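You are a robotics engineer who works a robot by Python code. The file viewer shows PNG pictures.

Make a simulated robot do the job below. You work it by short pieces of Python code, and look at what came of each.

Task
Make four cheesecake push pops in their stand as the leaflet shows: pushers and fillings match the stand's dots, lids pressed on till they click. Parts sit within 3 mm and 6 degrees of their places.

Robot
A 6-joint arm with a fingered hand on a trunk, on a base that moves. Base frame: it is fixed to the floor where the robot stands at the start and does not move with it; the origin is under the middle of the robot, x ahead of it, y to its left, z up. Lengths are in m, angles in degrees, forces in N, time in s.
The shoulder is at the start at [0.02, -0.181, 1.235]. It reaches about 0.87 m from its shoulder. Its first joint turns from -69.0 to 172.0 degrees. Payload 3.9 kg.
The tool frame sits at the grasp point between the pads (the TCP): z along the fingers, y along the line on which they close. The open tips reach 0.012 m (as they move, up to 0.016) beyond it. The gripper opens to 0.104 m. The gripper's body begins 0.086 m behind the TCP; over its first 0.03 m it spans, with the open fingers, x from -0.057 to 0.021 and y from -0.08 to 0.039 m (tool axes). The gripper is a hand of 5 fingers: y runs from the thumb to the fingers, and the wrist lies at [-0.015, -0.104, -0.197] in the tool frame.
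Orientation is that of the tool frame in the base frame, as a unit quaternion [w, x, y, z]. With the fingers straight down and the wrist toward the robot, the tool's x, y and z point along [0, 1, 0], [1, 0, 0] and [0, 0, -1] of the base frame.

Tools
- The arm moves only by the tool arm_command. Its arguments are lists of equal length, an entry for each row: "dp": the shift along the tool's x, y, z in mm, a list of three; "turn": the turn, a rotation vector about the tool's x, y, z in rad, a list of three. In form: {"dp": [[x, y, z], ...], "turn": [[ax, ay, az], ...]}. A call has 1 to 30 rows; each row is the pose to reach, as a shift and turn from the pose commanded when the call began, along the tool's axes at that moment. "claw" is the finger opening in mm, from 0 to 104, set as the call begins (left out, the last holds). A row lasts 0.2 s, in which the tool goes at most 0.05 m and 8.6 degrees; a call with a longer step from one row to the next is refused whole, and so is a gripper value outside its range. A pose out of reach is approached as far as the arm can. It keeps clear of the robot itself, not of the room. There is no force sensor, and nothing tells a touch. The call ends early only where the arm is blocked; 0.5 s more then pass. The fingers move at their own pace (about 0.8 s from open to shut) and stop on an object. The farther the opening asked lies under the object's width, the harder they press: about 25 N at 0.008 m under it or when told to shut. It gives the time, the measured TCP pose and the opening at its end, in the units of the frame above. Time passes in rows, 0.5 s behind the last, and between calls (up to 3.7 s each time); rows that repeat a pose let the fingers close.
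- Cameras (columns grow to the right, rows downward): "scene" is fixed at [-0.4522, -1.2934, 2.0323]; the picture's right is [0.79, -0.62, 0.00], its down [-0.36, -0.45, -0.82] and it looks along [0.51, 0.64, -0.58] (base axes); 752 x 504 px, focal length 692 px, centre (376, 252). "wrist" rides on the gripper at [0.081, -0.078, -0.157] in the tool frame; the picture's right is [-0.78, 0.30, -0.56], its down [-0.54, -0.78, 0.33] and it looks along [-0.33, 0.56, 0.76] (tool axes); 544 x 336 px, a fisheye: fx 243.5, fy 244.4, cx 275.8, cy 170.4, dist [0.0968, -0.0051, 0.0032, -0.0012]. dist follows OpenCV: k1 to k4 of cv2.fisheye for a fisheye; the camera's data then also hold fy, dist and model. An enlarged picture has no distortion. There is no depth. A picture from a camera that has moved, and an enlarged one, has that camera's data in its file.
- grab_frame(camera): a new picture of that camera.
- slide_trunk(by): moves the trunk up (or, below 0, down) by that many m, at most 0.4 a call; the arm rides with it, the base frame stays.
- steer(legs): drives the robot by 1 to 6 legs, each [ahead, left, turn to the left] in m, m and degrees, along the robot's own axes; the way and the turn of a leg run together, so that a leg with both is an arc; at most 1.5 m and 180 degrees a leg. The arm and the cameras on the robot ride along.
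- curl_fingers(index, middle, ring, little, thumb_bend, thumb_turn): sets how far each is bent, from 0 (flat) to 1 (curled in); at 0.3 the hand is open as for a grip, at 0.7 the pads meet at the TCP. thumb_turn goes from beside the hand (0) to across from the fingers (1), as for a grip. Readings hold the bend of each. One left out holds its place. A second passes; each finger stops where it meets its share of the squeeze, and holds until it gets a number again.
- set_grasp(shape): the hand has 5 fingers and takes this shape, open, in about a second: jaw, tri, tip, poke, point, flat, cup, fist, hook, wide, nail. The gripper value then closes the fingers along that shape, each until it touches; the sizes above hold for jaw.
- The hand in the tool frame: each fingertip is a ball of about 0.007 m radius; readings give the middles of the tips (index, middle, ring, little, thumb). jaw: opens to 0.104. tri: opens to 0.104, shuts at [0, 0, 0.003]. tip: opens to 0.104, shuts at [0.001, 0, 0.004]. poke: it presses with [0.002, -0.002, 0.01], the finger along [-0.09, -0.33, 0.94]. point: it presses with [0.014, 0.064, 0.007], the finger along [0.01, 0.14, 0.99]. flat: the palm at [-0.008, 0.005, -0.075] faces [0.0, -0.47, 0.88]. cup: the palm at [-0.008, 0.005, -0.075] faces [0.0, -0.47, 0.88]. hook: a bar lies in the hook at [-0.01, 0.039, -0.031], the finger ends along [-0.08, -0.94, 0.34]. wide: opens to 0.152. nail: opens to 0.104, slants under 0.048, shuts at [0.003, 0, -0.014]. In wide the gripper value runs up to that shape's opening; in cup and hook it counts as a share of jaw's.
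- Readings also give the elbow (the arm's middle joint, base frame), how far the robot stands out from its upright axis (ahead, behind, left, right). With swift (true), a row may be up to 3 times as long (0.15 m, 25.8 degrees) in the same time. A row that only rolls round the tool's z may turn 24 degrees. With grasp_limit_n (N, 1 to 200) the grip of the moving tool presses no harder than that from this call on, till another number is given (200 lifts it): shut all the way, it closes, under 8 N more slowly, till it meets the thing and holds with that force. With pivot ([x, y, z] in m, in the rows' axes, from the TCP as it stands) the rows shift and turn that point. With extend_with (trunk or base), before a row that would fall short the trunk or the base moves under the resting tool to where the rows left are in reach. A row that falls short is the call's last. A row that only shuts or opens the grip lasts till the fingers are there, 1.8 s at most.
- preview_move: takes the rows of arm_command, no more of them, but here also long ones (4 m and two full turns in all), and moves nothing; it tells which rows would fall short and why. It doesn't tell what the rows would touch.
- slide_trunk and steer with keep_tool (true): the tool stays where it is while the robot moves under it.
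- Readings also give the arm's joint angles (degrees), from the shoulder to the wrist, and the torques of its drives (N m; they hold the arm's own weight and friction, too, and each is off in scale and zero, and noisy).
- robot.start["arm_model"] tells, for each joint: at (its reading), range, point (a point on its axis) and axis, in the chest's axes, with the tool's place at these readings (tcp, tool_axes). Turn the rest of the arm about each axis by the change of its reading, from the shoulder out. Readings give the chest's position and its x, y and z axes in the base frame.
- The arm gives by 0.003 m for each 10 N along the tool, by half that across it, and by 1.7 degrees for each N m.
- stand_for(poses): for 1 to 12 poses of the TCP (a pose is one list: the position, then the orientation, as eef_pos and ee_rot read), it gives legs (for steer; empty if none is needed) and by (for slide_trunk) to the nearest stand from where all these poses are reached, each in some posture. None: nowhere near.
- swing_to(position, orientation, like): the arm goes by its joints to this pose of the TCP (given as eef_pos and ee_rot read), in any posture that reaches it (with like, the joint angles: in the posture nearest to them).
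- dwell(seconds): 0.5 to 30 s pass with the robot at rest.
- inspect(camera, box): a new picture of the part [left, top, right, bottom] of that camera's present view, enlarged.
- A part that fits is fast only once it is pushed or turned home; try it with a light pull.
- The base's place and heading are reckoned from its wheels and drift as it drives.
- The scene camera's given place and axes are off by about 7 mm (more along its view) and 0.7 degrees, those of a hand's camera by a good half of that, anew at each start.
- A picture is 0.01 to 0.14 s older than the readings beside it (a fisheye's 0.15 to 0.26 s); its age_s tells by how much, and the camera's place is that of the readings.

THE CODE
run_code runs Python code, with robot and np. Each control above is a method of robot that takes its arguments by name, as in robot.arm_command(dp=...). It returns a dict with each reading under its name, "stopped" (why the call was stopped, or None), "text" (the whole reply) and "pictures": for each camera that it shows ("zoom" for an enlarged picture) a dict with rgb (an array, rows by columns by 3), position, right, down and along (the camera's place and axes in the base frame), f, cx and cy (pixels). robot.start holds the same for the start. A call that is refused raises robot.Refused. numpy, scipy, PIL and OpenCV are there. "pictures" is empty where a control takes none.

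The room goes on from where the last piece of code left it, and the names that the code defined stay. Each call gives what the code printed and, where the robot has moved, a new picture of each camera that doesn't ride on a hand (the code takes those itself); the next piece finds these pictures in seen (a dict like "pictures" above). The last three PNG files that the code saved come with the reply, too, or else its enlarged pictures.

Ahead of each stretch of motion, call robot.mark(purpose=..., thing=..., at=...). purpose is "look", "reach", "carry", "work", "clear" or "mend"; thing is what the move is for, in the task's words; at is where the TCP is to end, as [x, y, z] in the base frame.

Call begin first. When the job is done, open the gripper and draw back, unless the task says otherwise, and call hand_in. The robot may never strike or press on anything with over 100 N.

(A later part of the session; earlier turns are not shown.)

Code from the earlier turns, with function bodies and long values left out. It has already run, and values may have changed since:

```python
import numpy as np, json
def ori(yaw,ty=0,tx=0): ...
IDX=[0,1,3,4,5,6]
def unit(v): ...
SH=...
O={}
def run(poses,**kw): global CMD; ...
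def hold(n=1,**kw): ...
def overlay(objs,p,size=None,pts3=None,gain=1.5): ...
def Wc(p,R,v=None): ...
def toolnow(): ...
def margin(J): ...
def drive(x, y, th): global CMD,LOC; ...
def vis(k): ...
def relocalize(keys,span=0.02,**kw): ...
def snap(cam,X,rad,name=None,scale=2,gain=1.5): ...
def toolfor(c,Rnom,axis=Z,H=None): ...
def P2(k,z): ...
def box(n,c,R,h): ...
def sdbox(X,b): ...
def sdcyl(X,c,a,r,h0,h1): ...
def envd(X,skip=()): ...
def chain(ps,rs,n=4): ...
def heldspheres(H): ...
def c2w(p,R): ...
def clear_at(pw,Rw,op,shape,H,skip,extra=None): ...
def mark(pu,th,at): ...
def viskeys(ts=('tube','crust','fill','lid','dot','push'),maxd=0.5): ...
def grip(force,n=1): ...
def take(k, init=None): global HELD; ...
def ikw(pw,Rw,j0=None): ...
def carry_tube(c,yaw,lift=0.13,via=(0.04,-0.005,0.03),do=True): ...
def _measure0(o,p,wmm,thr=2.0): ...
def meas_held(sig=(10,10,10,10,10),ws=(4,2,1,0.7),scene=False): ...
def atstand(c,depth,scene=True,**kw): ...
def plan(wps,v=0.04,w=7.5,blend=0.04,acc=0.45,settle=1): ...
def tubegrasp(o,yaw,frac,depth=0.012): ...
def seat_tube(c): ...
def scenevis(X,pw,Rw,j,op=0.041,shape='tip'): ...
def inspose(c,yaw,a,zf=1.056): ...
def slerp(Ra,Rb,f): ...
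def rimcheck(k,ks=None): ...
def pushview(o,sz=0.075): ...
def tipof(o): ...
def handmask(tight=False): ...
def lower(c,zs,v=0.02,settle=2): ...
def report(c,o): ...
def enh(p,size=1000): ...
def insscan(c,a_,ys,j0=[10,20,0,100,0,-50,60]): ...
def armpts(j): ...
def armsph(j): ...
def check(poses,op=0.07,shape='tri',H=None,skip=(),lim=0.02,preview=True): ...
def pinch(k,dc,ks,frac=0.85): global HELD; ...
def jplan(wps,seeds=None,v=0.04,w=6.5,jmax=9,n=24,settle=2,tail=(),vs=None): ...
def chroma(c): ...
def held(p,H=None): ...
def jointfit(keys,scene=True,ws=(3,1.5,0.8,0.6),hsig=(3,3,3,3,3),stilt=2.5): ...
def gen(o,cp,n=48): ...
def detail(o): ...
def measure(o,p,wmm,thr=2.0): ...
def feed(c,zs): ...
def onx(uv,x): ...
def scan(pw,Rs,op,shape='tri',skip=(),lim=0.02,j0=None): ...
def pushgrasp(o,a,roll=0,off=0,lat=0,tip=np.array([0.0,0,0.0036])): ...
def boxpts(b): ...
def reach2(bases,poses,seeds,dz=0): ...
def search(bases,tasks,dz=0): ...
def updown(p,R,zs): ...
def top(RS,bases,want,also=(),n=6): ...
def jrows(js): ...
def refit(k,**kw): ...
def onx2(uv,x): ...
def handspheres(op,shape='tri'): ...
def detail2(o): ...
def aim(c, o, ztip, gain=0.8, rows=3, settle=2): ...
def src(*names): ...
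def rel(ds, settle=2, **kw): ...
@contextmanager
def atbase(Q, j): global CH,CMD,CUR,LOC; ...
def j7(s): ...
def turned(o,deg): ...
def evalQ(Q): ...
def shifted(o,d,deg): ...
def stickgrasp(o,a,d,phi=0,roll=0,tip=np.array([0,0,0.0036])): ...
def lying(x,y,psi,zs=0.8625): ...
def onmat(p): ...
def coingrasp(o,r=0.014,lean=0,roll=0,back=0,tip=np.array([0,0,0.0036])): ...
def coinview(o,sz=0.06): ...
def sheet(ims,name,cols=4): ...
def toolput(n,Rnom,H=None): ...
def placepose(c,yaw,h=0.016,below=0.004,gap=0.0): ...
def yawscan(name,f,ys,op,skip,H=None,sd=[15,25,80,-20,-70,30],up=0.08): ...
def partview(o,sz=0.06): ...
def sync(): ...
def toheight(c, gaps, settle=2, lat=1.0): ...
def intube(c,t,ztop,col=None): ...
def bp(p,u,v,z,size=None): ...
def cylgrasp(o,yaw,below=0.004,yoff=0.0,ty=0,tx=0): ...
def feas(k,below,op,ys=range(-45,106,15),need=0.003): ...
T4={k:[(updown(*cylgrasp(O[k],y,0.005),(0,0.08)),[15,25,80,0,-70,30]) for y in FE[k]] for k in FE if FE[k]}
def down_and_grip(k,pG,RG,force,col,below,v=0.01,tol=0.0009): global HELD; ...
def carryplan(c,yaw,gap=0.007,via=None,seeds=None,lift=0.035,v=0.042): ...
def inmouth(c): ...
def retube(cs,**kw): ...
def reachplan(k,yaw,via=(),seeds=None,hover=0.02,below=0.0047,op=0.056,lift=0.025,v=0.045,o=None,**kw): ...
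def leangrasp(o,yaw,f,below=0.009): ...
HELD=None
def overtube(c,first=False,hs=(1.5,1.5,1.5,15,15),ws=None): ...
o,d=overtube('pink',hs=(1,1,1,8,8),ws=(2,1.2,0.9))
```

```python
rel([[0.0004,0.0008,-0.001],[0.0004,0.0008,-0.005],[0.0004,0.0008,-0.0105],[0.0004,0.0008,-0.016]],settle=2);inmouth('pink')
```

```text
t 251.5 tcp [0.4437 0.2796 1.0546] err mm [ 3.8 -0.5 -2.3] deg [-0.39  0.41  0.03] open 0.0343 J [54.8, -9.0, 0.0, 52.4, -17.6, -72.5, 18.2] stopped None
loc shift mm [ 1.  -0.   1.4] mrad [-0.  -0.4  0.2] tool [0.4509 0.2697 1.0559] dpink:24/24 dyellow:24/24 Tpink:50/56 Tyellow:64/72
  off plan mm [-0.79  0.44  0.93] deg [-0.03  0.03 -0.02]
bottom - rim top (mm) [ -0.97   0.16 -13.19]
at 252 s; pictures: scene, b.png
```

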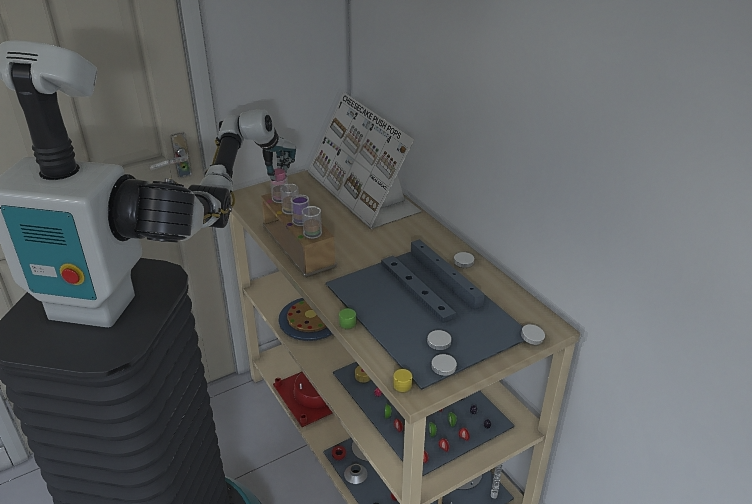

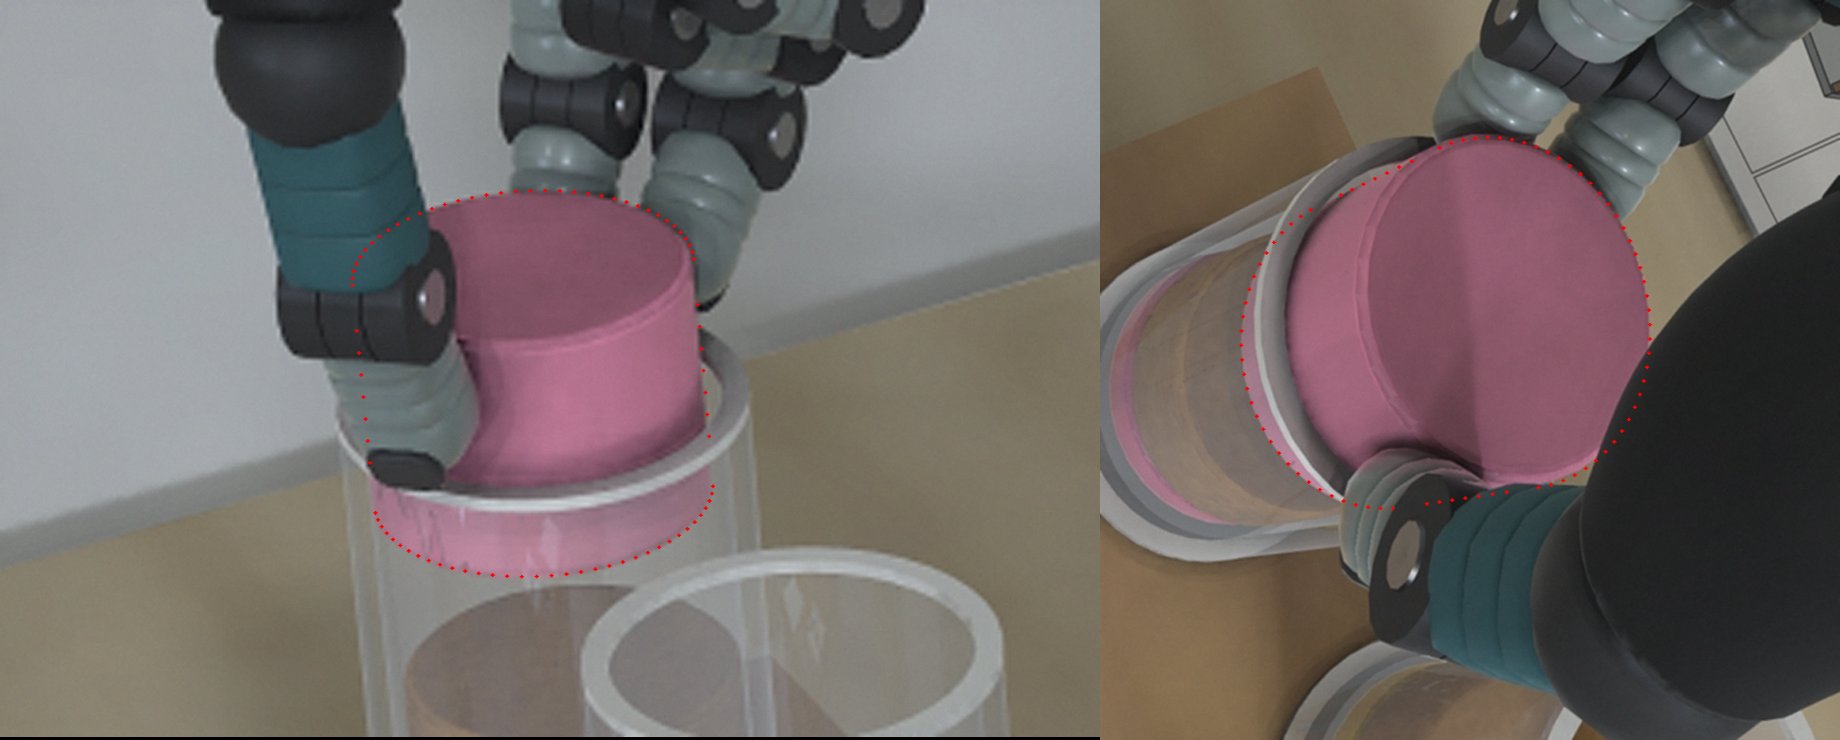

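```python
mark('clear','pink filling',toolnow()[0])
hold(2,claw=54);HELD=None
o=intube('pink','fill',1.0335,'pink')
def lidpose(c,yaw): R=ori(yaw);return O['T'+c]['c']+[0,0,0.001],R
for Q in((-0.24,-0.02,30),(-0.23,-0.01,26),(-0.24,-0.05,30)):
  with atbase(Q,j7([20,20,80,0,-70,30])):
    print(Q)
    for k,bl,op in(('fy',0.007,0.054),('fg',0.007,0.054),('lB',0.003,0.068),('lD',0.003,0.068)):
        ok=[]
        for y in range(-75,76,15):
            p,R=cylgrasp(O[k],y,bl);best=-50
            for s in([15,25,80,-20,-70,30],[10,45,80,50,-70,0],[0,60,70,100,-60,-60]):
                j,e=ikw(p,R,j7(s));j2,e2=ikw(p+[0,0,0.06],R,j)
                if max(e,e2)<1: best=max(best,margin(np.array([j[IDX],j2[IDX]])).min())
            if best>0: ok.append('%d:%.0f'%(y,best))
        print('  ',k,ok)
    for c in('yellow','purple','green'):
        ok=[]
        for y in range(-30,46,15):
            p,R=lidpose(c,y);j,e=ikw(p-[0,0,0.012],R,j7([35,0,80,-20,-80,30]));j2,e2=ikw(p+[0,0,0.06],R,j)
            if max(e,e2)<1: ok.append('%d:%.0f'%(y,margin(np.array([j[IDX],j2[IDX]])).min()))
        print('  ',c,ok)
```

```text
t 253.1 tcp [0.444  0.2794 1.0547] err mm [ 4.1 -0.7 -2.2] deg [-0.35  0.25  0.03] open 0.0538 J [54.8, -9.0, 0.0, 52.3, -17.5, -72.4, 18.1] stopped None
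loc shift mm [-0.2  0.1  1. ] mrad [-0.6 -0.3  0.5] tool [0.451  0.2697 1.0556] dpink:24/24 dyellow:24/24 Tpink:71/76 Tyellow:59/62
  off plan mm [ 0.16 -0.06 -0.32] deg [-0.02 -0.01  0.05]
fill [0.4521 0.2695 1.0345] axis [-0.006 -0.004  1.   ] inl ['49/62 0.08', '51/62 0.06'] {}
top z 1.0345 off axis [0.4 0.4] tilt [-0.4 -0.2]
(-0.24, -0.02, 30)
   fy ['75:19']
   fg ['-75:4', '-60:10', '-45:17', '-30:25', '-15:34', '0:33', '15:33', '30:35', '45:33', '60:41', '75:49']
   lB ['-60:14', '-45:25', '-30:31', '-15:32', '0:29', '15:17']
   lD ['-75:21', '-60:32', '-45:38', '-30:36', '-15:27', '0:23', '15:24']
   yellow ['-15:9', '0:10', '15:12', '30:15', '45:18']
   purple ['-30:12', '-15:13', '0:15', '15:17', '30:21', '45:24']
   green ['-30:17', '-15:18', '0:21', '15:22', '30:21', '45:20']
(-0.23, -0.01, 26)
   fy ['-75:32', '60:24', '75:17']
   fg ['-75:6', '-60:12', '-45:19', '-30:26', '-15:33', '0:33', '15:33', '30:35', '45:39', '60:44', '75:43']
   lB ['-60:12', '-45:23', '-30:29', '-15:30', '0:27', '15:13']
   lD ['-75:19', '-60:30', '-45:36', '-30:38', '-15:32', '0:31', '15:21']
   yellow ['-15:5', '0:6', '15:8', '30:11', '45:14']
   purple ['-30:8', '-15:9', '0:10', '15:13', '30:16', '45:20']
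   green ['-30:12', '-15:14', '0:17', '15:20', '30:21', '45:19']
(-0.24, -0.05, 30)
   fy ['75:25']
   fg ['-75:4', '-60:10', '-45:17', '-30:24', '-15:31', '0:33', '15:33', '30:34', '45:37', '60:42', '75:47']
   lB ['-60:19', '-45:29', '-30:35', '-15:37', '0:35', '15:28']
   lD ['-75:27', '-60:37', '-45:43', '-30:39', '-15:30', '0:23', '15:27', '30:16']
   yellow ['0:9', '15:10', '30:13', '45:16']
   purple ['-30:10', '-15:11', '0:12', '15:15', '30:18', '45:21']
   green ['-30:14', '-15:15', '0:18', '15:21', '30:23', '45:22']
at 253 s; pictures: scene, b.png
```

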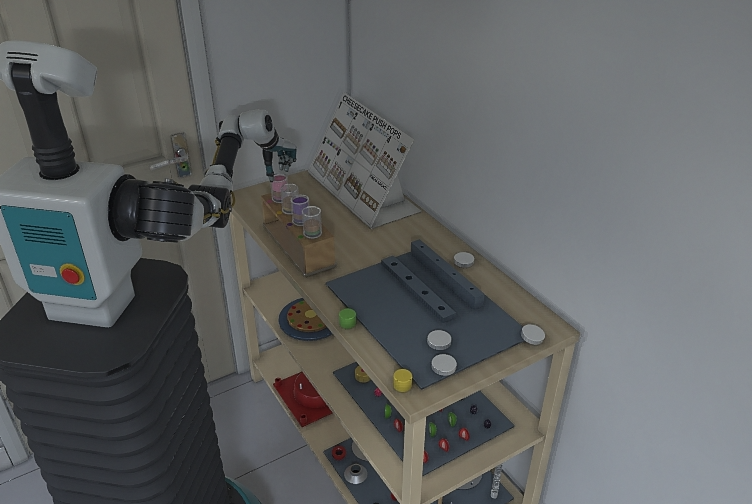

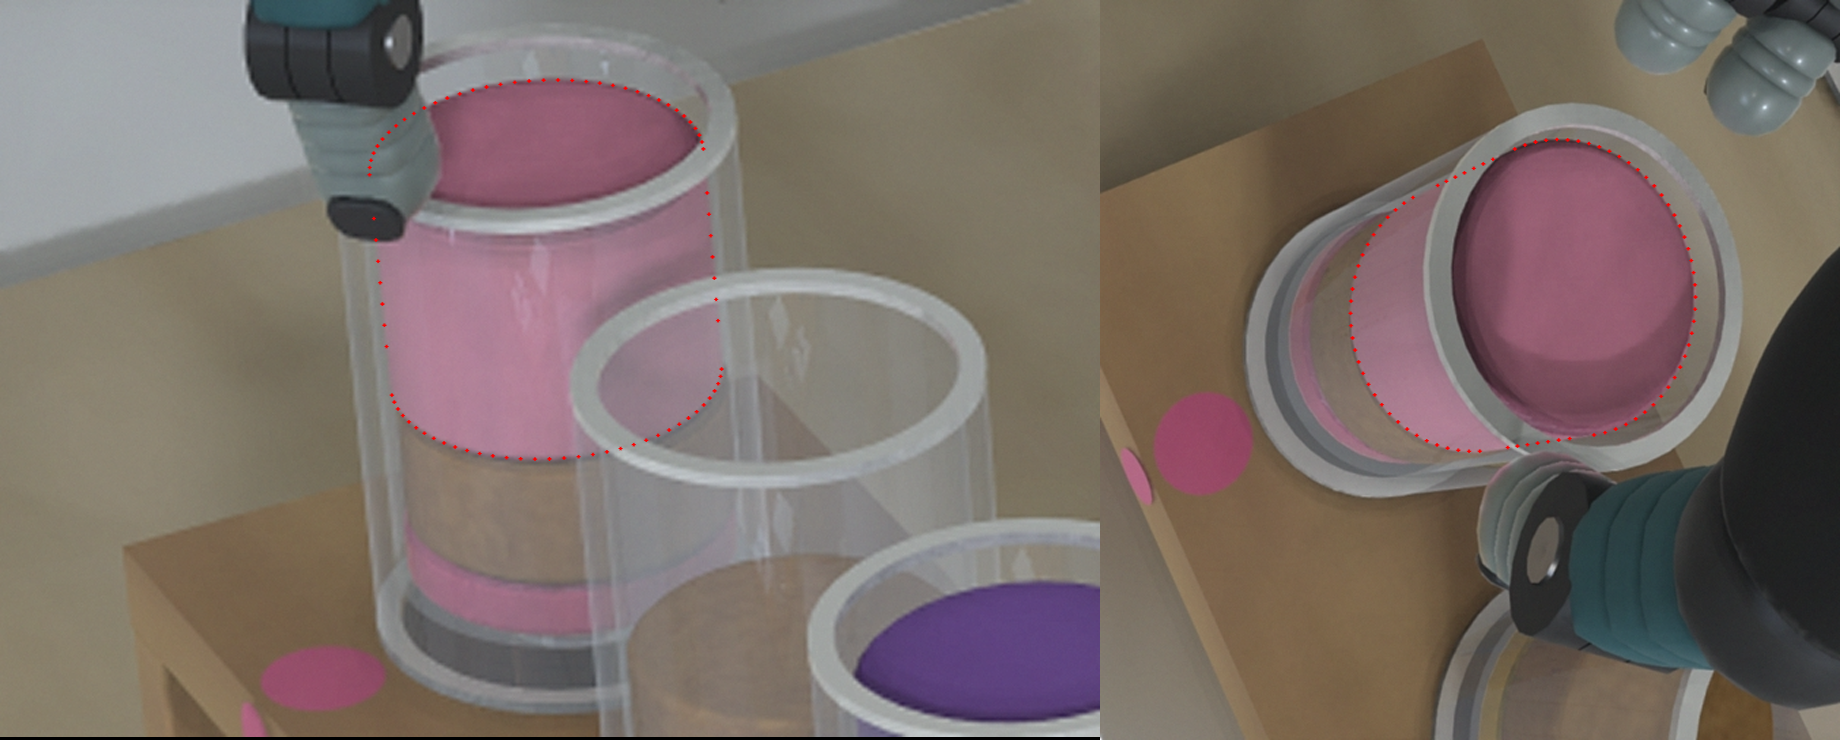

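```python
T6={k:T4[k] for k in('fg','lB','lD','Fyellow','Fgreen','Tyellow','Tpurple','Tgreen')}
T6['fy']=[(updown(*cylgrasp(O['fy'],y,0.007),(0,0.07)),[0,60,70,100,-60,-60]) for y in(40,50,60,70,80)]
T6['fy-']=[(updown(*cylgrasp(O['fy'],y,0.007),(0,0.07)),[-10,50,90,10,-70,100]) for y in(-75,-65,-55,-45)]
T6['fy50']=T6['fy'][1:2]
bases6=[(round(float(x),2),round(float(y),2),h) for x in np.arange(-0.30,-0.20,0.02) for y in np.arange(-0.06,0.07,0.02) for h in(20,23,26,29,32)]
R6=search(bases6,T6)
for want in(['fy','Fyellow','lB','lD','Tpurple','Tgreen'],['fy50','Fyellow','lB','lD','Tpurple','Tgreen'],['fy-','Fyellow','lB','lD','Tpurple','Tgreen']):
    print(want);top(R6,bases6,want,[k for k in T6 if k not in want],n=4)
sheet([enh(snap('scene',[-0.3,0.1,0.3],0.9),1400)],'a.png')
```

```text
['fy', 'Fyellow', 'lB', 'lD', 'Tpurple', 'Tgreen']
(-0.24, -0.02, 29) {'fy': 25, 'Fyellow': 20, 'lB': 31, 'lD': 37, 'Tpurple': 19, 'Tgreen': 23} | {'fg': 46, 'Fgreen': 21, 'Tyellow': 13}
(-0.26, -0.04, 32) {'fy': 19, 'Fyellow': 20, 'lB': 28, 'lD': 37, 'Tpurple': 22, 'Tgreen': 25} | {'fg': 47, 'Fgreen': 23, 'Tyellow': 17}
(-0.22, 0.02, 26) {'fy': 19, 'Fyellow': 22, 'lB': 29, 'lD': 35, 'Tpurple': 19, 'Tgreen': 20} | {'fg': 46, 'Fgreen': 18, 'Tyellow': 12}
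(-0.24, -0.04, 32) {'fy': 19, 'Fyellow': 21, 'lB': 36, 'lD': 44, 'Tpurple': 21, 'Tgreen': 22} | {'fg': 45, 'Fgreen': 21, 'Tyellow': 15}
['fy50', 'Fyellow', 'lB', 'lD', 'Tpurple', 'Tgreen']
(-0.22, 0.04, 23) {'fy50': 26, 'Fyellow': 20, 'lB': 19, 'lD': 29, 'Tpurple': 17, 'Tgreen': 20} | {'fg': 45, 'Fgreen': 18, 'Tyellow': 11, 'fy': 25, 'fy-': 33}
(-0.24, 0.02, 26) {'fy50': 19, 'Fyellow': 20, 'lB': 16, 'lD': 28, 'Tpurple': 20, 'Tgreen': 22} | {'fg': 46, 'Fgreen': 20, 'Tyellow': 14, 'fy': 19}
(-0.22, 0.02, 23) {'fy50': 18, 'Fyellow': 18, 'lB': 25, 'lD': 34, 'Tpurple': 15, 'Tgreen': 20} | {'fg': 43, 'Fgreen': 19, 'Tyellow': 9, 'fy': 24, 'fy-': 33}
(-0.24, 0.0, 23) {'fy50': 35, 'Fyellow': 15, 'lB': 17, 'lD': 29, 'Tpurple': 15, 'Tgreen': 22} | {'fg': 40, 'Fgreen': 22, 'Tyellow': 9, 'fy': 35, 'fy-': 34}
['fy-', 'Fyellow', 'lB', 'lD', 'Tpurple', 'Tgreen']
(-0.26, -0.02, 29) {'fy-': 32, 'Fyellow': 18, 'lB': 18, 'lD': 31, 'Tpurple': 21, 'Tgreen': 25} | {'fg': 46, 'Fgreen': 24, 'Tyellow': 15, 'fy': 26}
(-0.24, 0.0, 26) {'fy-': 33, 'Fyellow': 18, 'lB': 22, 'lD': 33, 'Tpurple': 18, 'Tgreen': 22} | {'fg': 45, 'Fgreen': 21, 'Tyellow': 12, 'fy': 25, 'fy50': 2}
(-0.22, 0.04, 23) {'fy-': 33, 'Fyellow': 20, 'lB': 19, 'lD': 29, 'Tpurple': 17, 'Tgreen': 20} | {'fg': 45, 'Fgreen': 18, 'Tyellow': 11, 'fy': 25, 'fy50': 25}
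(-0.24, -0.02, 26) {'fy-': 27, 'Fyellow': 17, 'lB': 27, 'lD': 37, 'Tpurple': 16, 'Tgreen': 23} | {'fg': 43, 'Fgreen': 22, 'Tyellow': 10, 'fy': 26}
at 253 s; pictures: a.png
```

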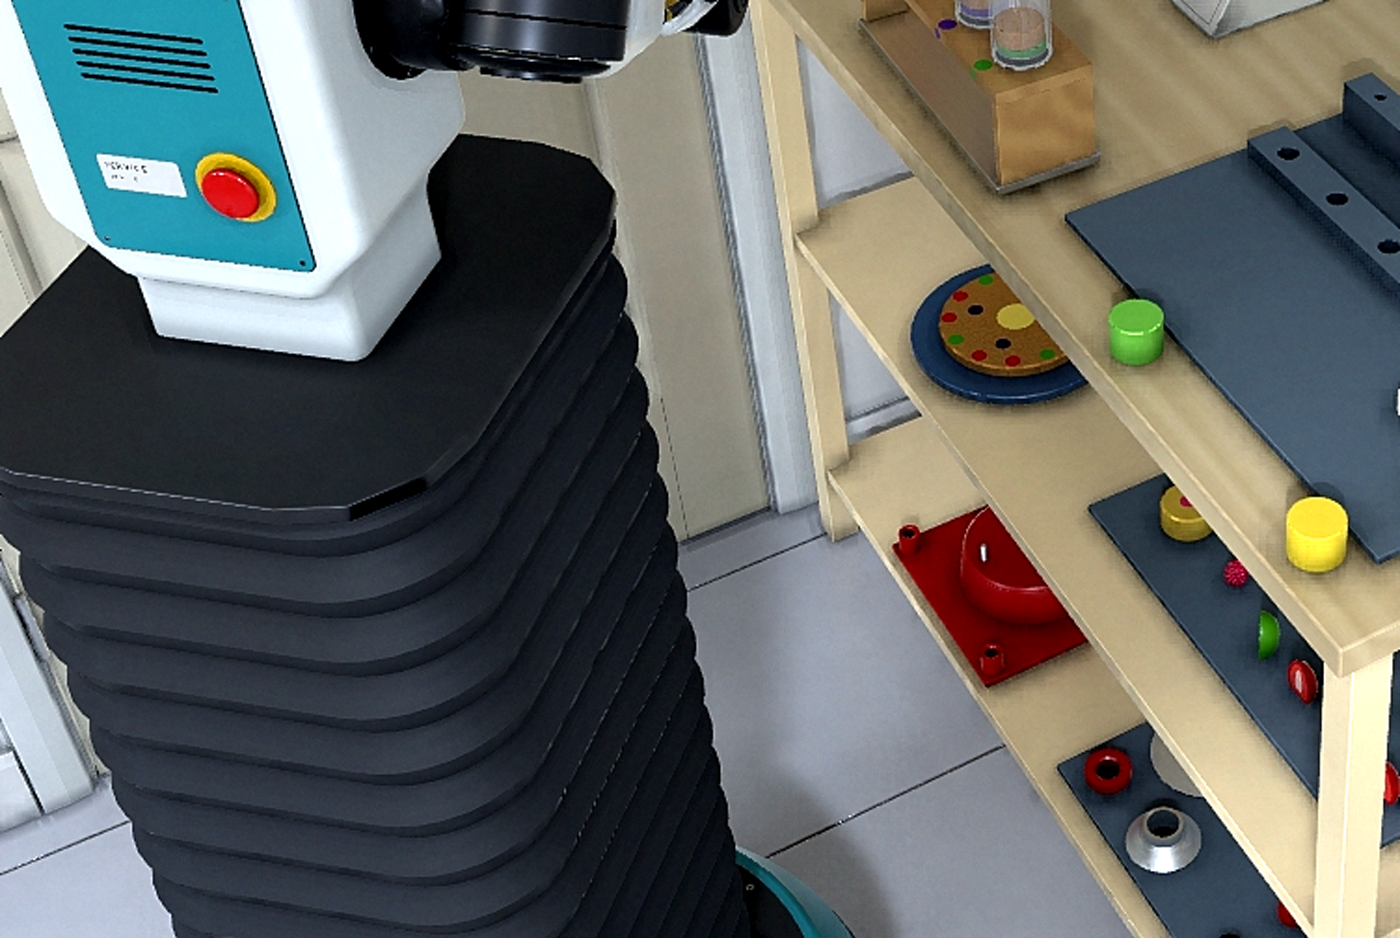

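```python
Q3=(-0.23,0.01,25)
mark('reach','green filling',O['fg']['c'])
t0,R0_=toolnow()
ps=plan([Wc(t0+[0,0,0.02],R0_,0.02),Wc(t0+[-0.03,-0.02,0.045],R0_)],v=0.03,settle=0);check(ps,0.054,'tri',lim=0.02)
run(ps)
r=drive(*Q3);print(r['stopped'],toolnow()[0])
ks=viskeys(maxd=0.42);print(ks)
V=relocalize(ks,span=0.02);V=relocalize(viskeys(maxd=0.42),span=0.004)
pw=snap('wrist',O['Tpurple']['c']-[0,0,0.04],0.12);sheet([overlay([O[k] for k in ks],pw,900)],'b.png')
ps,pG,RG=reachplan('fg',15,via=[([0.385,-0.06,1.07],0.6)],op=0.054,below=0.007,hover=0.024,lift=0)
```

```text
rows 4 ik err 0.0 margin 12 max step [3. 1. 8. 1. 5. 2.] end [ 51. -11.  69. -19. -84.  15.]
  near: {'Tpink': '10mm middle r0'}
   every row is in reach
t 254.4 tcp [0.416  0.2586 1.0979] err mm [ 5.8 -1.  -4. ] deg [-0.39  0.41  0.19] open 0.0538 J [51.2, -10.9, 0.0, 68.4, -18.8, -84.4, 14.6] stopped None
leg [0.0058 0.0758] -16.01286715857503
base [-0.2253  0.0113 25.4   ]
t 256.4 tcp [0.4415 0.1454 1.0982] err mm [-4.8  1.8 -3.7] deg [-0.35  0.3   0.52] open 0.0538 J [51.2, -10.8, 0.0, 68.3, -18.7, -84.4, 14.5] stopped None
None [0.4518 0.1352 1.1019]
['dpink', 'dyellow', 'dpurple', 'dgreen', 'Tpink', 'Tyellow', 'Tpurple', 'Tgreen']
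coarse [ 0.    -0.001  0.   ]
loc shift mm [-2.1  1.2  0.5] mrad [-0.5  0.1 -1.2] tool [0.4445 0.1384 1.0997] dpink:24/24 dyellow:24/24 dpurple:24/24 dgreen:14/24 Tpink:76/85 Tyellow:75/84 Tpurple:57/69 Tgreen:56/65
coarse [ 0.    -0.001  0.   ]
loc shift mm [-2.2  1.   0.7] mrad [-0.3 -0.  -0.8] tool [0.4444 0.1383 1.0999] dpink:24/24 dyellow:24/24 dpurple:24/24 dgreen:24/24 Tpink:77/83 Tyellow:75/81 Tpurple:50/68 Tgreen:58/66
rows 16 ik err 0.0 margin 12 max step [7. 7. 9. 6. 9. 4.] end [ -8.  43. 105.  28. -58.  25.]
  near: {'fg': '15mm thumb r13'}
   every row is in reach
at 256 s; pictures: scene, b.png
```

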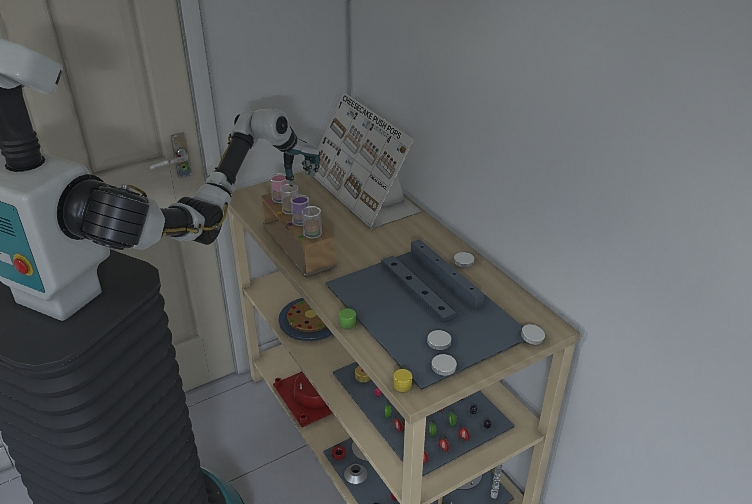

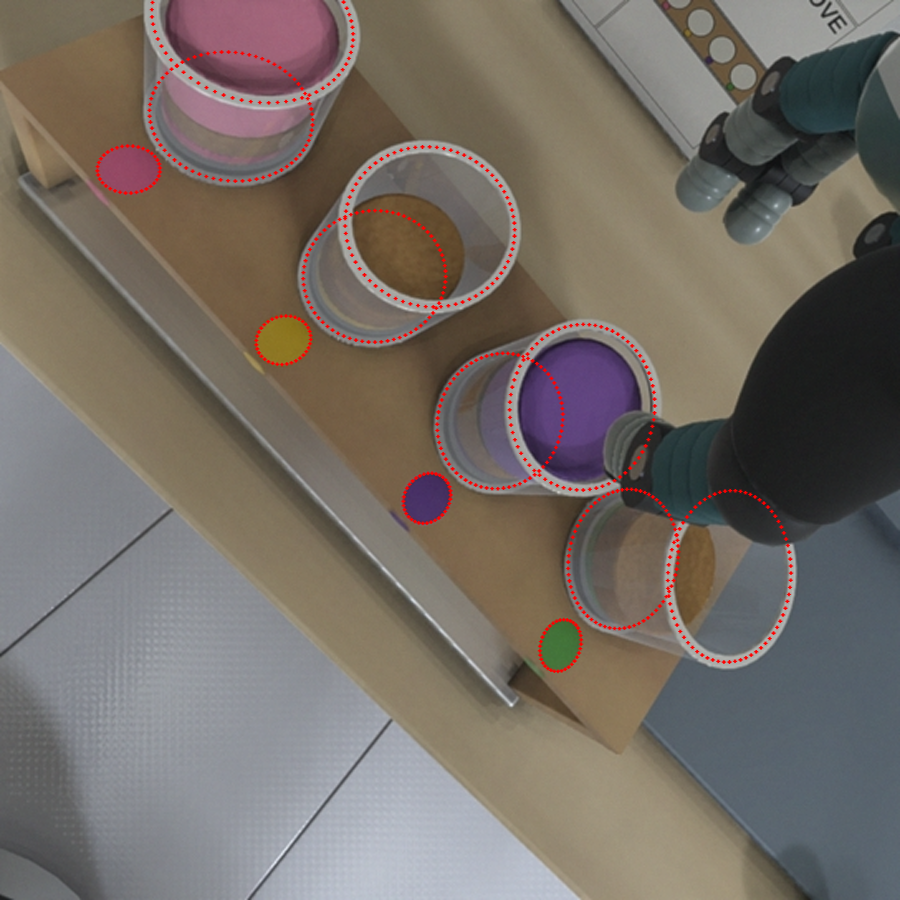

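```python
run(ps)
V=relocalize(viskeys(maxd=0.35),span=0.007)
print('hover off',np.round((toolnow()[0]-pG)*1e3,1))
o=down_and_grip('fg',pG,RG,6,'green',0.007,v=0.011)
```

```text
t 260.4 tcp [ 0.345  -0.2011  0.9166] err mm [-2.2  0.6  0.4] deg [-0.29  0.52  0.46] open 0.0538 J [-7.2, 43.3, 0.0, 105.5, 29.0, -59.7, 23.4] stopped None
coarse [ 0.001 -0.002  0.   ]
loc shift mm [-0.8  1.6 -0.9] mrad [0.1 0.3 0.1] tool [ 0.3428 -0.2072  0.917 ] fg:58/58
hover off [ 3.  -1.9 26.9]
t 261.7 tcp [ 0.3422 -0.1986  0.888 ] err mm [-2.   1.2 -1.3] deg [-0.23  0.59  0.47] open 0.0538 J [-6.6, 39.0, 0.0, 101.7, 26.7, -57.4, 20.2] stopped None
loc shift mm [ 1.5 -1.6  0.5] mrad [-0.3 -0.2 -0.1] tool [ 0.341  -0.2058  0.8892] fg:53/53
  off plan mm [ 1.2  -0.49 -0.86] deg [0.08 0.1  0.01]
left to go mm [-1.2  0.5  0.9]
t 263.5 tcp [ 0.3433 -0.1998  0.8889] err mm [-0.9  0.  -1.3] deg [-0.23  0.59  0.47] open 0.0369 J [-6.7, 39.2, 0.0, 101.8, 26.7, -57.4, 20.3] stopped None
held [ 0.3404 -0.2044  0.8932] axis [-0.006  0.004  1.   ] inl ['32/62 0.06', '47/62 0.10'] {}
held in tool [ 1.46 -0.15 -3.05] [ 0.0066 -0.0047 -1.    ]
tips rel. top centre (tool x, y, down) [[7.7, 25.7, 7.1], [-11.0, 24.3, 6.8], [-1.8, -27.5, 6.3]]
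at 263 s; pictures: scene, b.png
```

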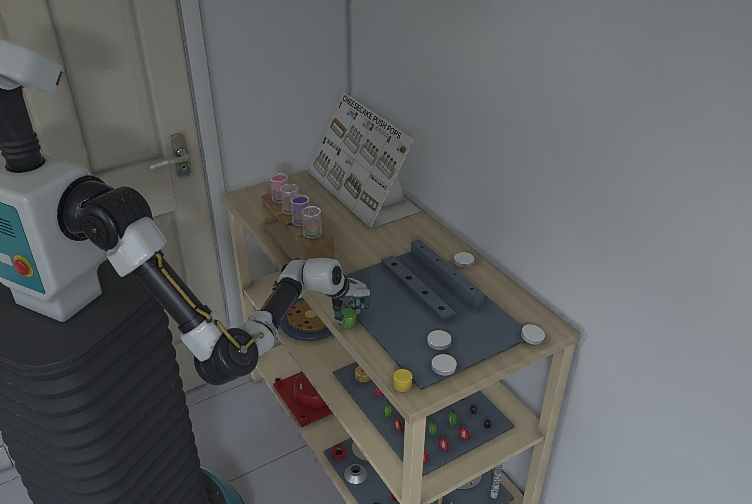

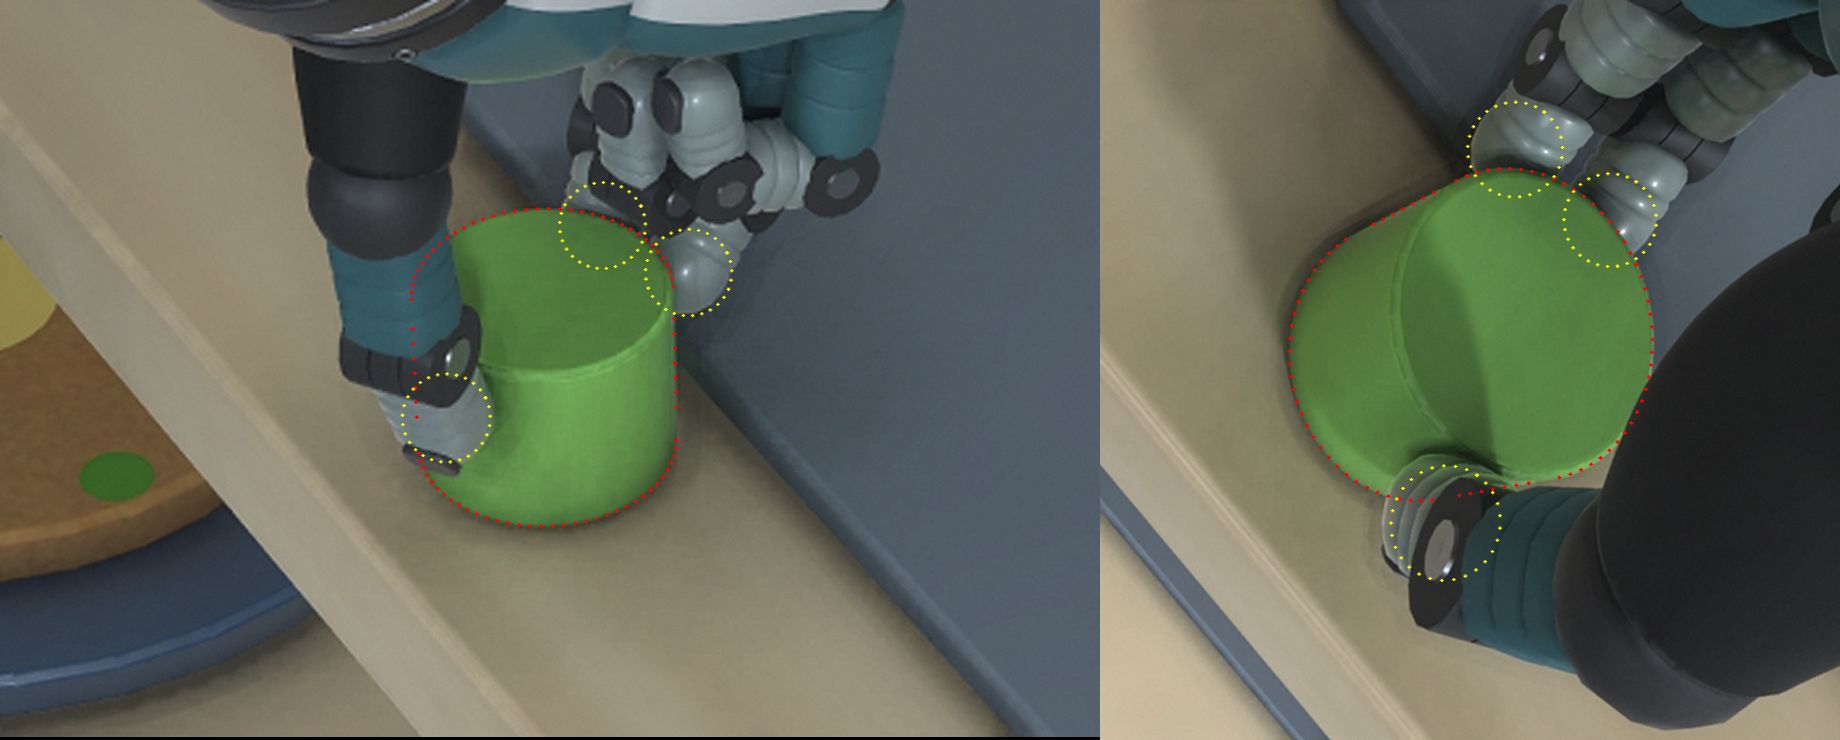

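```python
def carryplan(c,yaw,gap=0.007,via=None,seeds=None,lift=0.035,v=0.042,comp=(0,0,0),op=0.04):
    h=SH[HELD['t']]['h'];tc_=O['T'+c]['c'];t0,R0_=toolnow()
    pI,RI=toolfor(tc_+[0,0,0.001+h+gap]+np.array(comp),ori(yaw))
    wps=([Wc(t0+[0,0,lift],R0_,0.02)] if lift else [])+[Wc(np.array(p_),slerp(R0_,RI,f)) for p_,f in (via or [])]+[Wc(pI+[0,0,0.022],RI)]
    ps=jplan(wps,seeds,v=v,w=7.5,tail=[Wc(pI,RI,0.013)]);check(ps,op,'tri',H=HELD,lim=0.03,skip=('table','mat'));return ps,pI,RI
HELD['c']=HELD['c']+[0,0,0.0008];HELD['a']=unit(HELD['a']+[0,-0.01,0])
ps,pI,RI=carryplan('green',22,gap=0.005,lift=0.04,via=[([0.37,-0.13,1.03],0.4),([0.405,-0.02,1.10],0.85)],comp=(0.003,-0.002,0.0015))
```

```text
rows 16 ik err 0.0 margin 16 max step [8. 8. 5. 7. 8. 5.] end [ 40.  -0.  88.  -2. -91.   3.]
  near: {'Tpurple': '29mm held r13', 'Tgreen': '6mm held r13'}
   every row is in reach
at 263 s; pictures: scene
```

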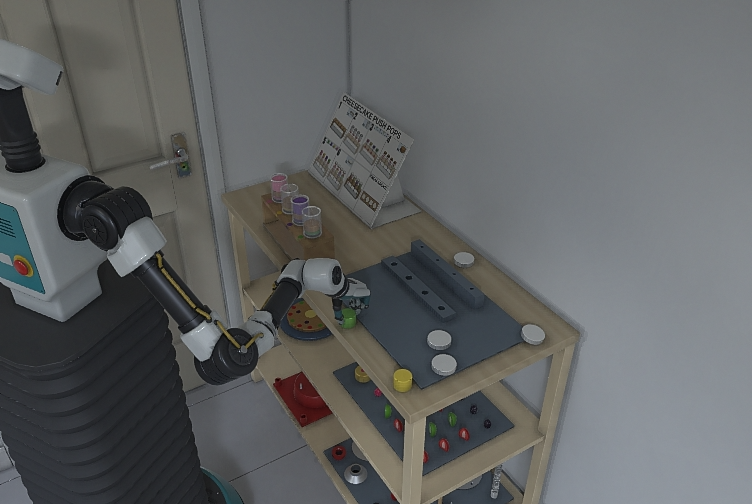

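```python
mark('carry','green filling',pI-[0,0,0.02])
run(ps);o,d=overtube('green',True,hs=(2,2,2,20,20),ws=(3,2,1.2,0.9))
```

```text
t 267.4 tcp [0.4183 0.0615 1.0727] err mm [-3.7  1.4 -3.5] deg [-0.4   0.41  0.38] open 0.035 J [40.1, -0.4, 0.0, 87.7, -2.1, -91.6, 2.2] stopped None
coarse [-0.001  0.001  0.   ]
loc shift mm [0.4 0.1 0.9] mrad [ 0.  -0.2  1.9] tool [0.4222 0.0541 1.0736] dpink:24/24 dyellow:24/24 dpurple:24/24 dgreen:24/24 Tpink:74/77 Tyellow:83/87 Tpurple:57/77 Tgreen:47/54
  off plan mm [-0.05  0.08  0.14] deg [-0.04 -0.   -0.02]
joint: tool [0.422  0.0542 1.0737] dpink:24/24(0.07) dyellow:24/24(0.03) dpurple:24/24(0.08) dgreen:24/24(0.21) Tpink:76/78(0.03) Tyellow:83/88(0.05) Tpurple:67/79(0.26) Tgreen:47/53(0.13) held:39/40(0.16) held:43/48(0.13)
  held in tool [ 4.13 -0.75 -1.19] [ 0.0731 -0.0243 -0.997 ] world axis [-0.0359  0.0634  0.9973]
bottom - rim top (mm) [ 1.57 -0.33  3.12] tilt deg [-2.1  3.6]
at 267 s; pictures: scene, b.png
```

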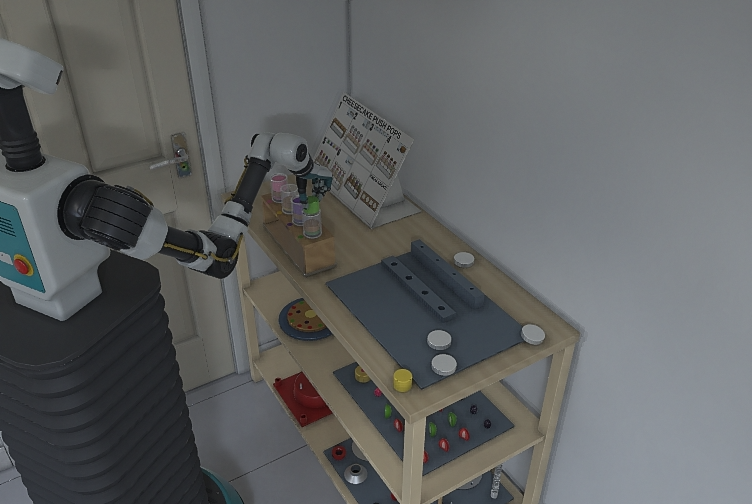

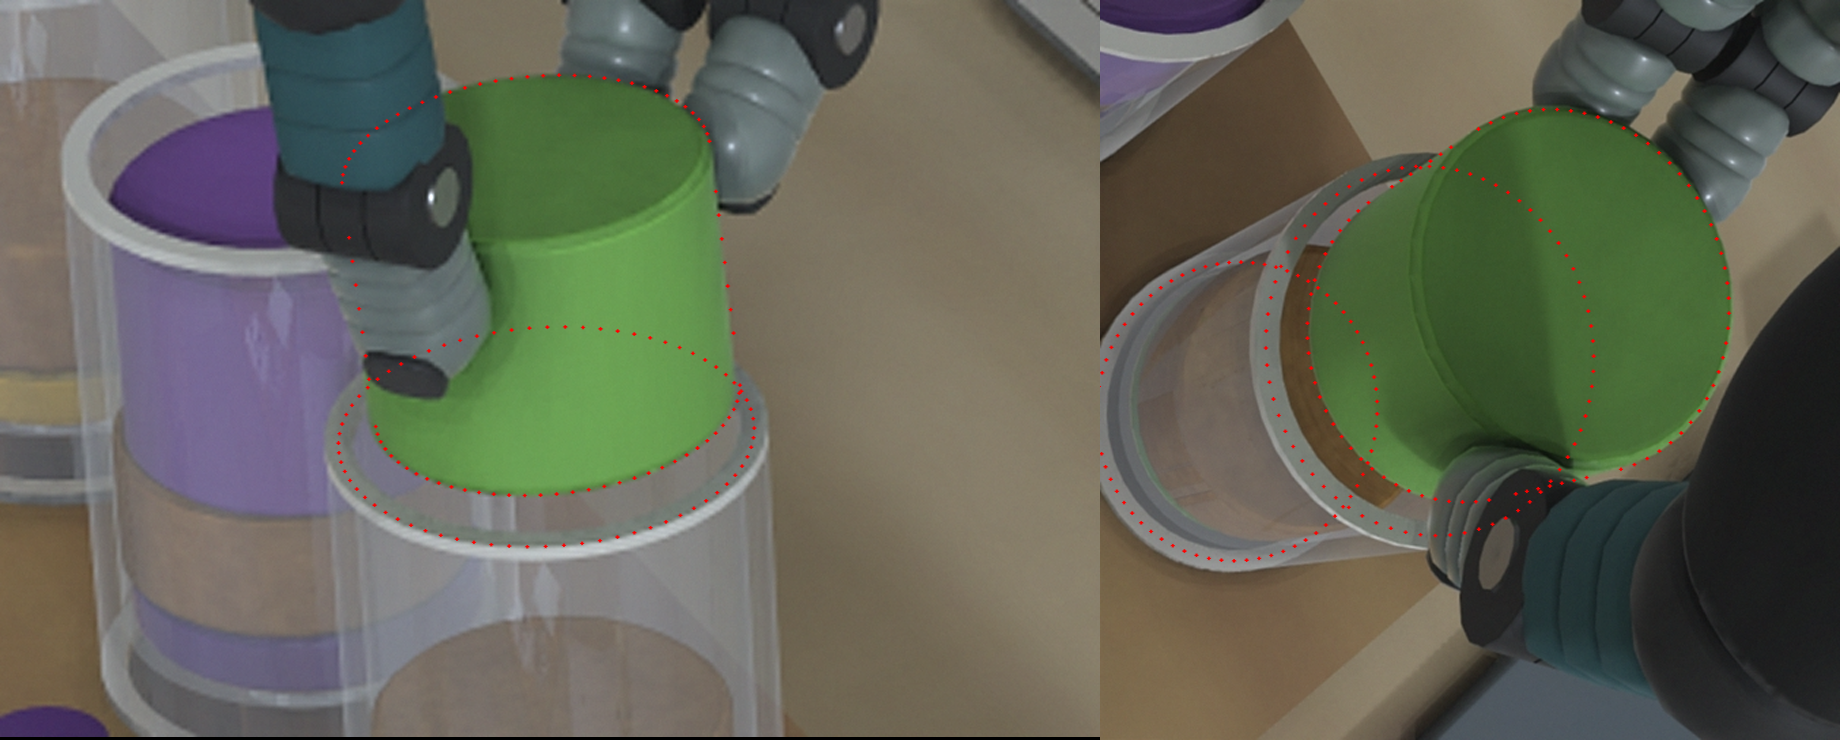

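```python
print(CUR['fingertips'])
toheight('green',[0.003,0.0025],lat=0.85)
o,d=overtube('green',hs=(1,1,1,8,8),ws=(2,1.2,0.9));print(CUR['fingertips'])
```

```text
[[0.0092, 0.0256, 0.0041], [-0.0091, 0.0228, 0.0032], [-0.025, -0.0048, -0.0656], [-0.036, -0.0049, -0.0707], [0.0019, -0.0276, 0.0029]]
t 268.4 tcp [0.4177 0.0606 1.0725] err mm [-4.   2.1 -2.8] deg [-0.32  0.53  0.38] open 0.0351 J [40.0, 2.0, 0.0, 88.3, 3.8, -92.5, 4.7] stopped None
  off plan mm [-1.5  -0.67  0.76] deg [0.15 0.04 0.03]
joint: tool [0.4202 0.052  1.0737] dpink:24/24(0.05) dyellow:24/24(0.03) dpurple:24/24(0.06) dgreen:24/24(0.15) Tpink:73/79(0.06) Tyellow:81/85(0.04) Tpurple:59/77(0.29) Tgreen:47/51(0.08) held:40/40(0.06) held:47/47(0.08)
  held in tool [ 4.13 -0.46 -1.88] [ 0.0685 -0.0094 -0.9976] world axis [ 0.0162 -0.0009  0.9999]
bottom - rim top (mm) [-1.5  -0.6   4.01] tilt deg [ 0.9 -0. ]
[[0.0092, 0.0256, 0.0041], [-0.0091, 0.0231, 0.0036], [-0.025, -0.0048, -0.0656], [-0.036, -0.0049, -0.0707], [0.0019, -0.0276, 0.0029]]
at 268 s; pictures: scene, b.png
```

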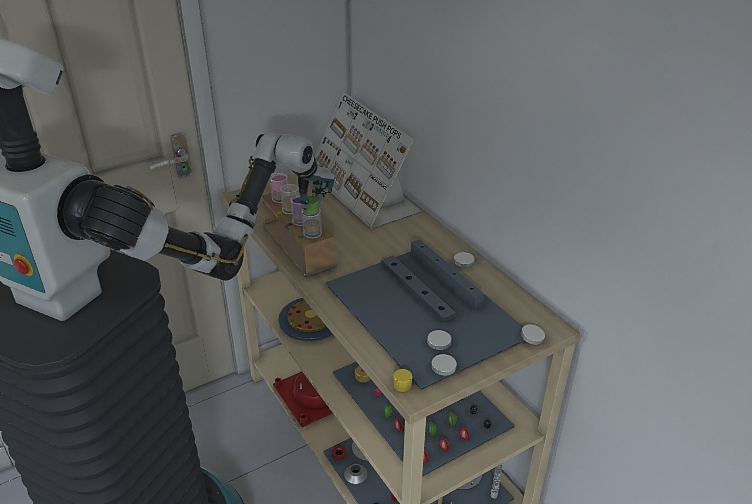

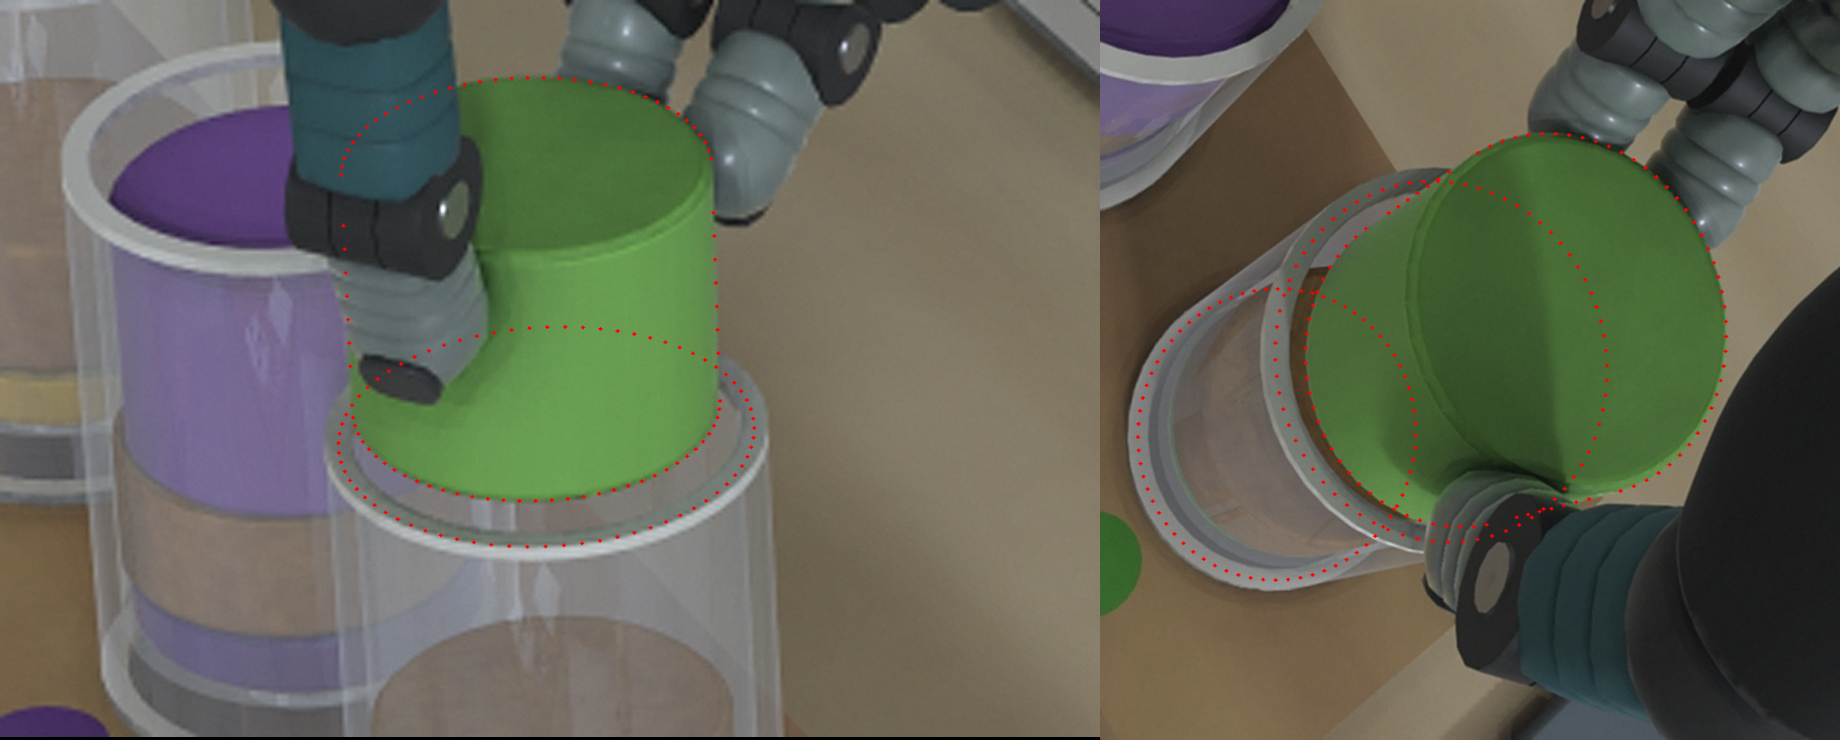

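```python
rel([[0.0009,0.0004,-0.002],[0.0009,0.0004,-0.006],[0.0008,0.0004,-0.012],[0.0007,0.0004,-0.018]],settle=2);inmouth('green')
```

```text
t 269.7 tcp [0.4187 0.0598 1.0557] err mm [-3.7  0.9 -1.6] deg [-0.32  0.53  0.38] open 0.0358 J [38.6, 2.0, 0.0, 87.3, 3.8, -90.1, 4.6] stopped None
loc shift mm [0.2 1.  0.2] mrad [ 0.2 -0.1 -1.1] tool [0.4212 0.0521 1.0566] dpink:24/24 dyellow:24/24 dpurple:24/24 dgreen:24/24 Tpink:74/81 Tyellow:79/83 Tpurple:57/77 Tgreen:49/54
  off plan mm [ 0.26 -0.32  0.89] deg [-0.02  0.06 -0.  ]
bottom - rim top (mm) [ -0.57  -0.52 -13.1 ]
at 270 s; pictures: scene, b.png
```

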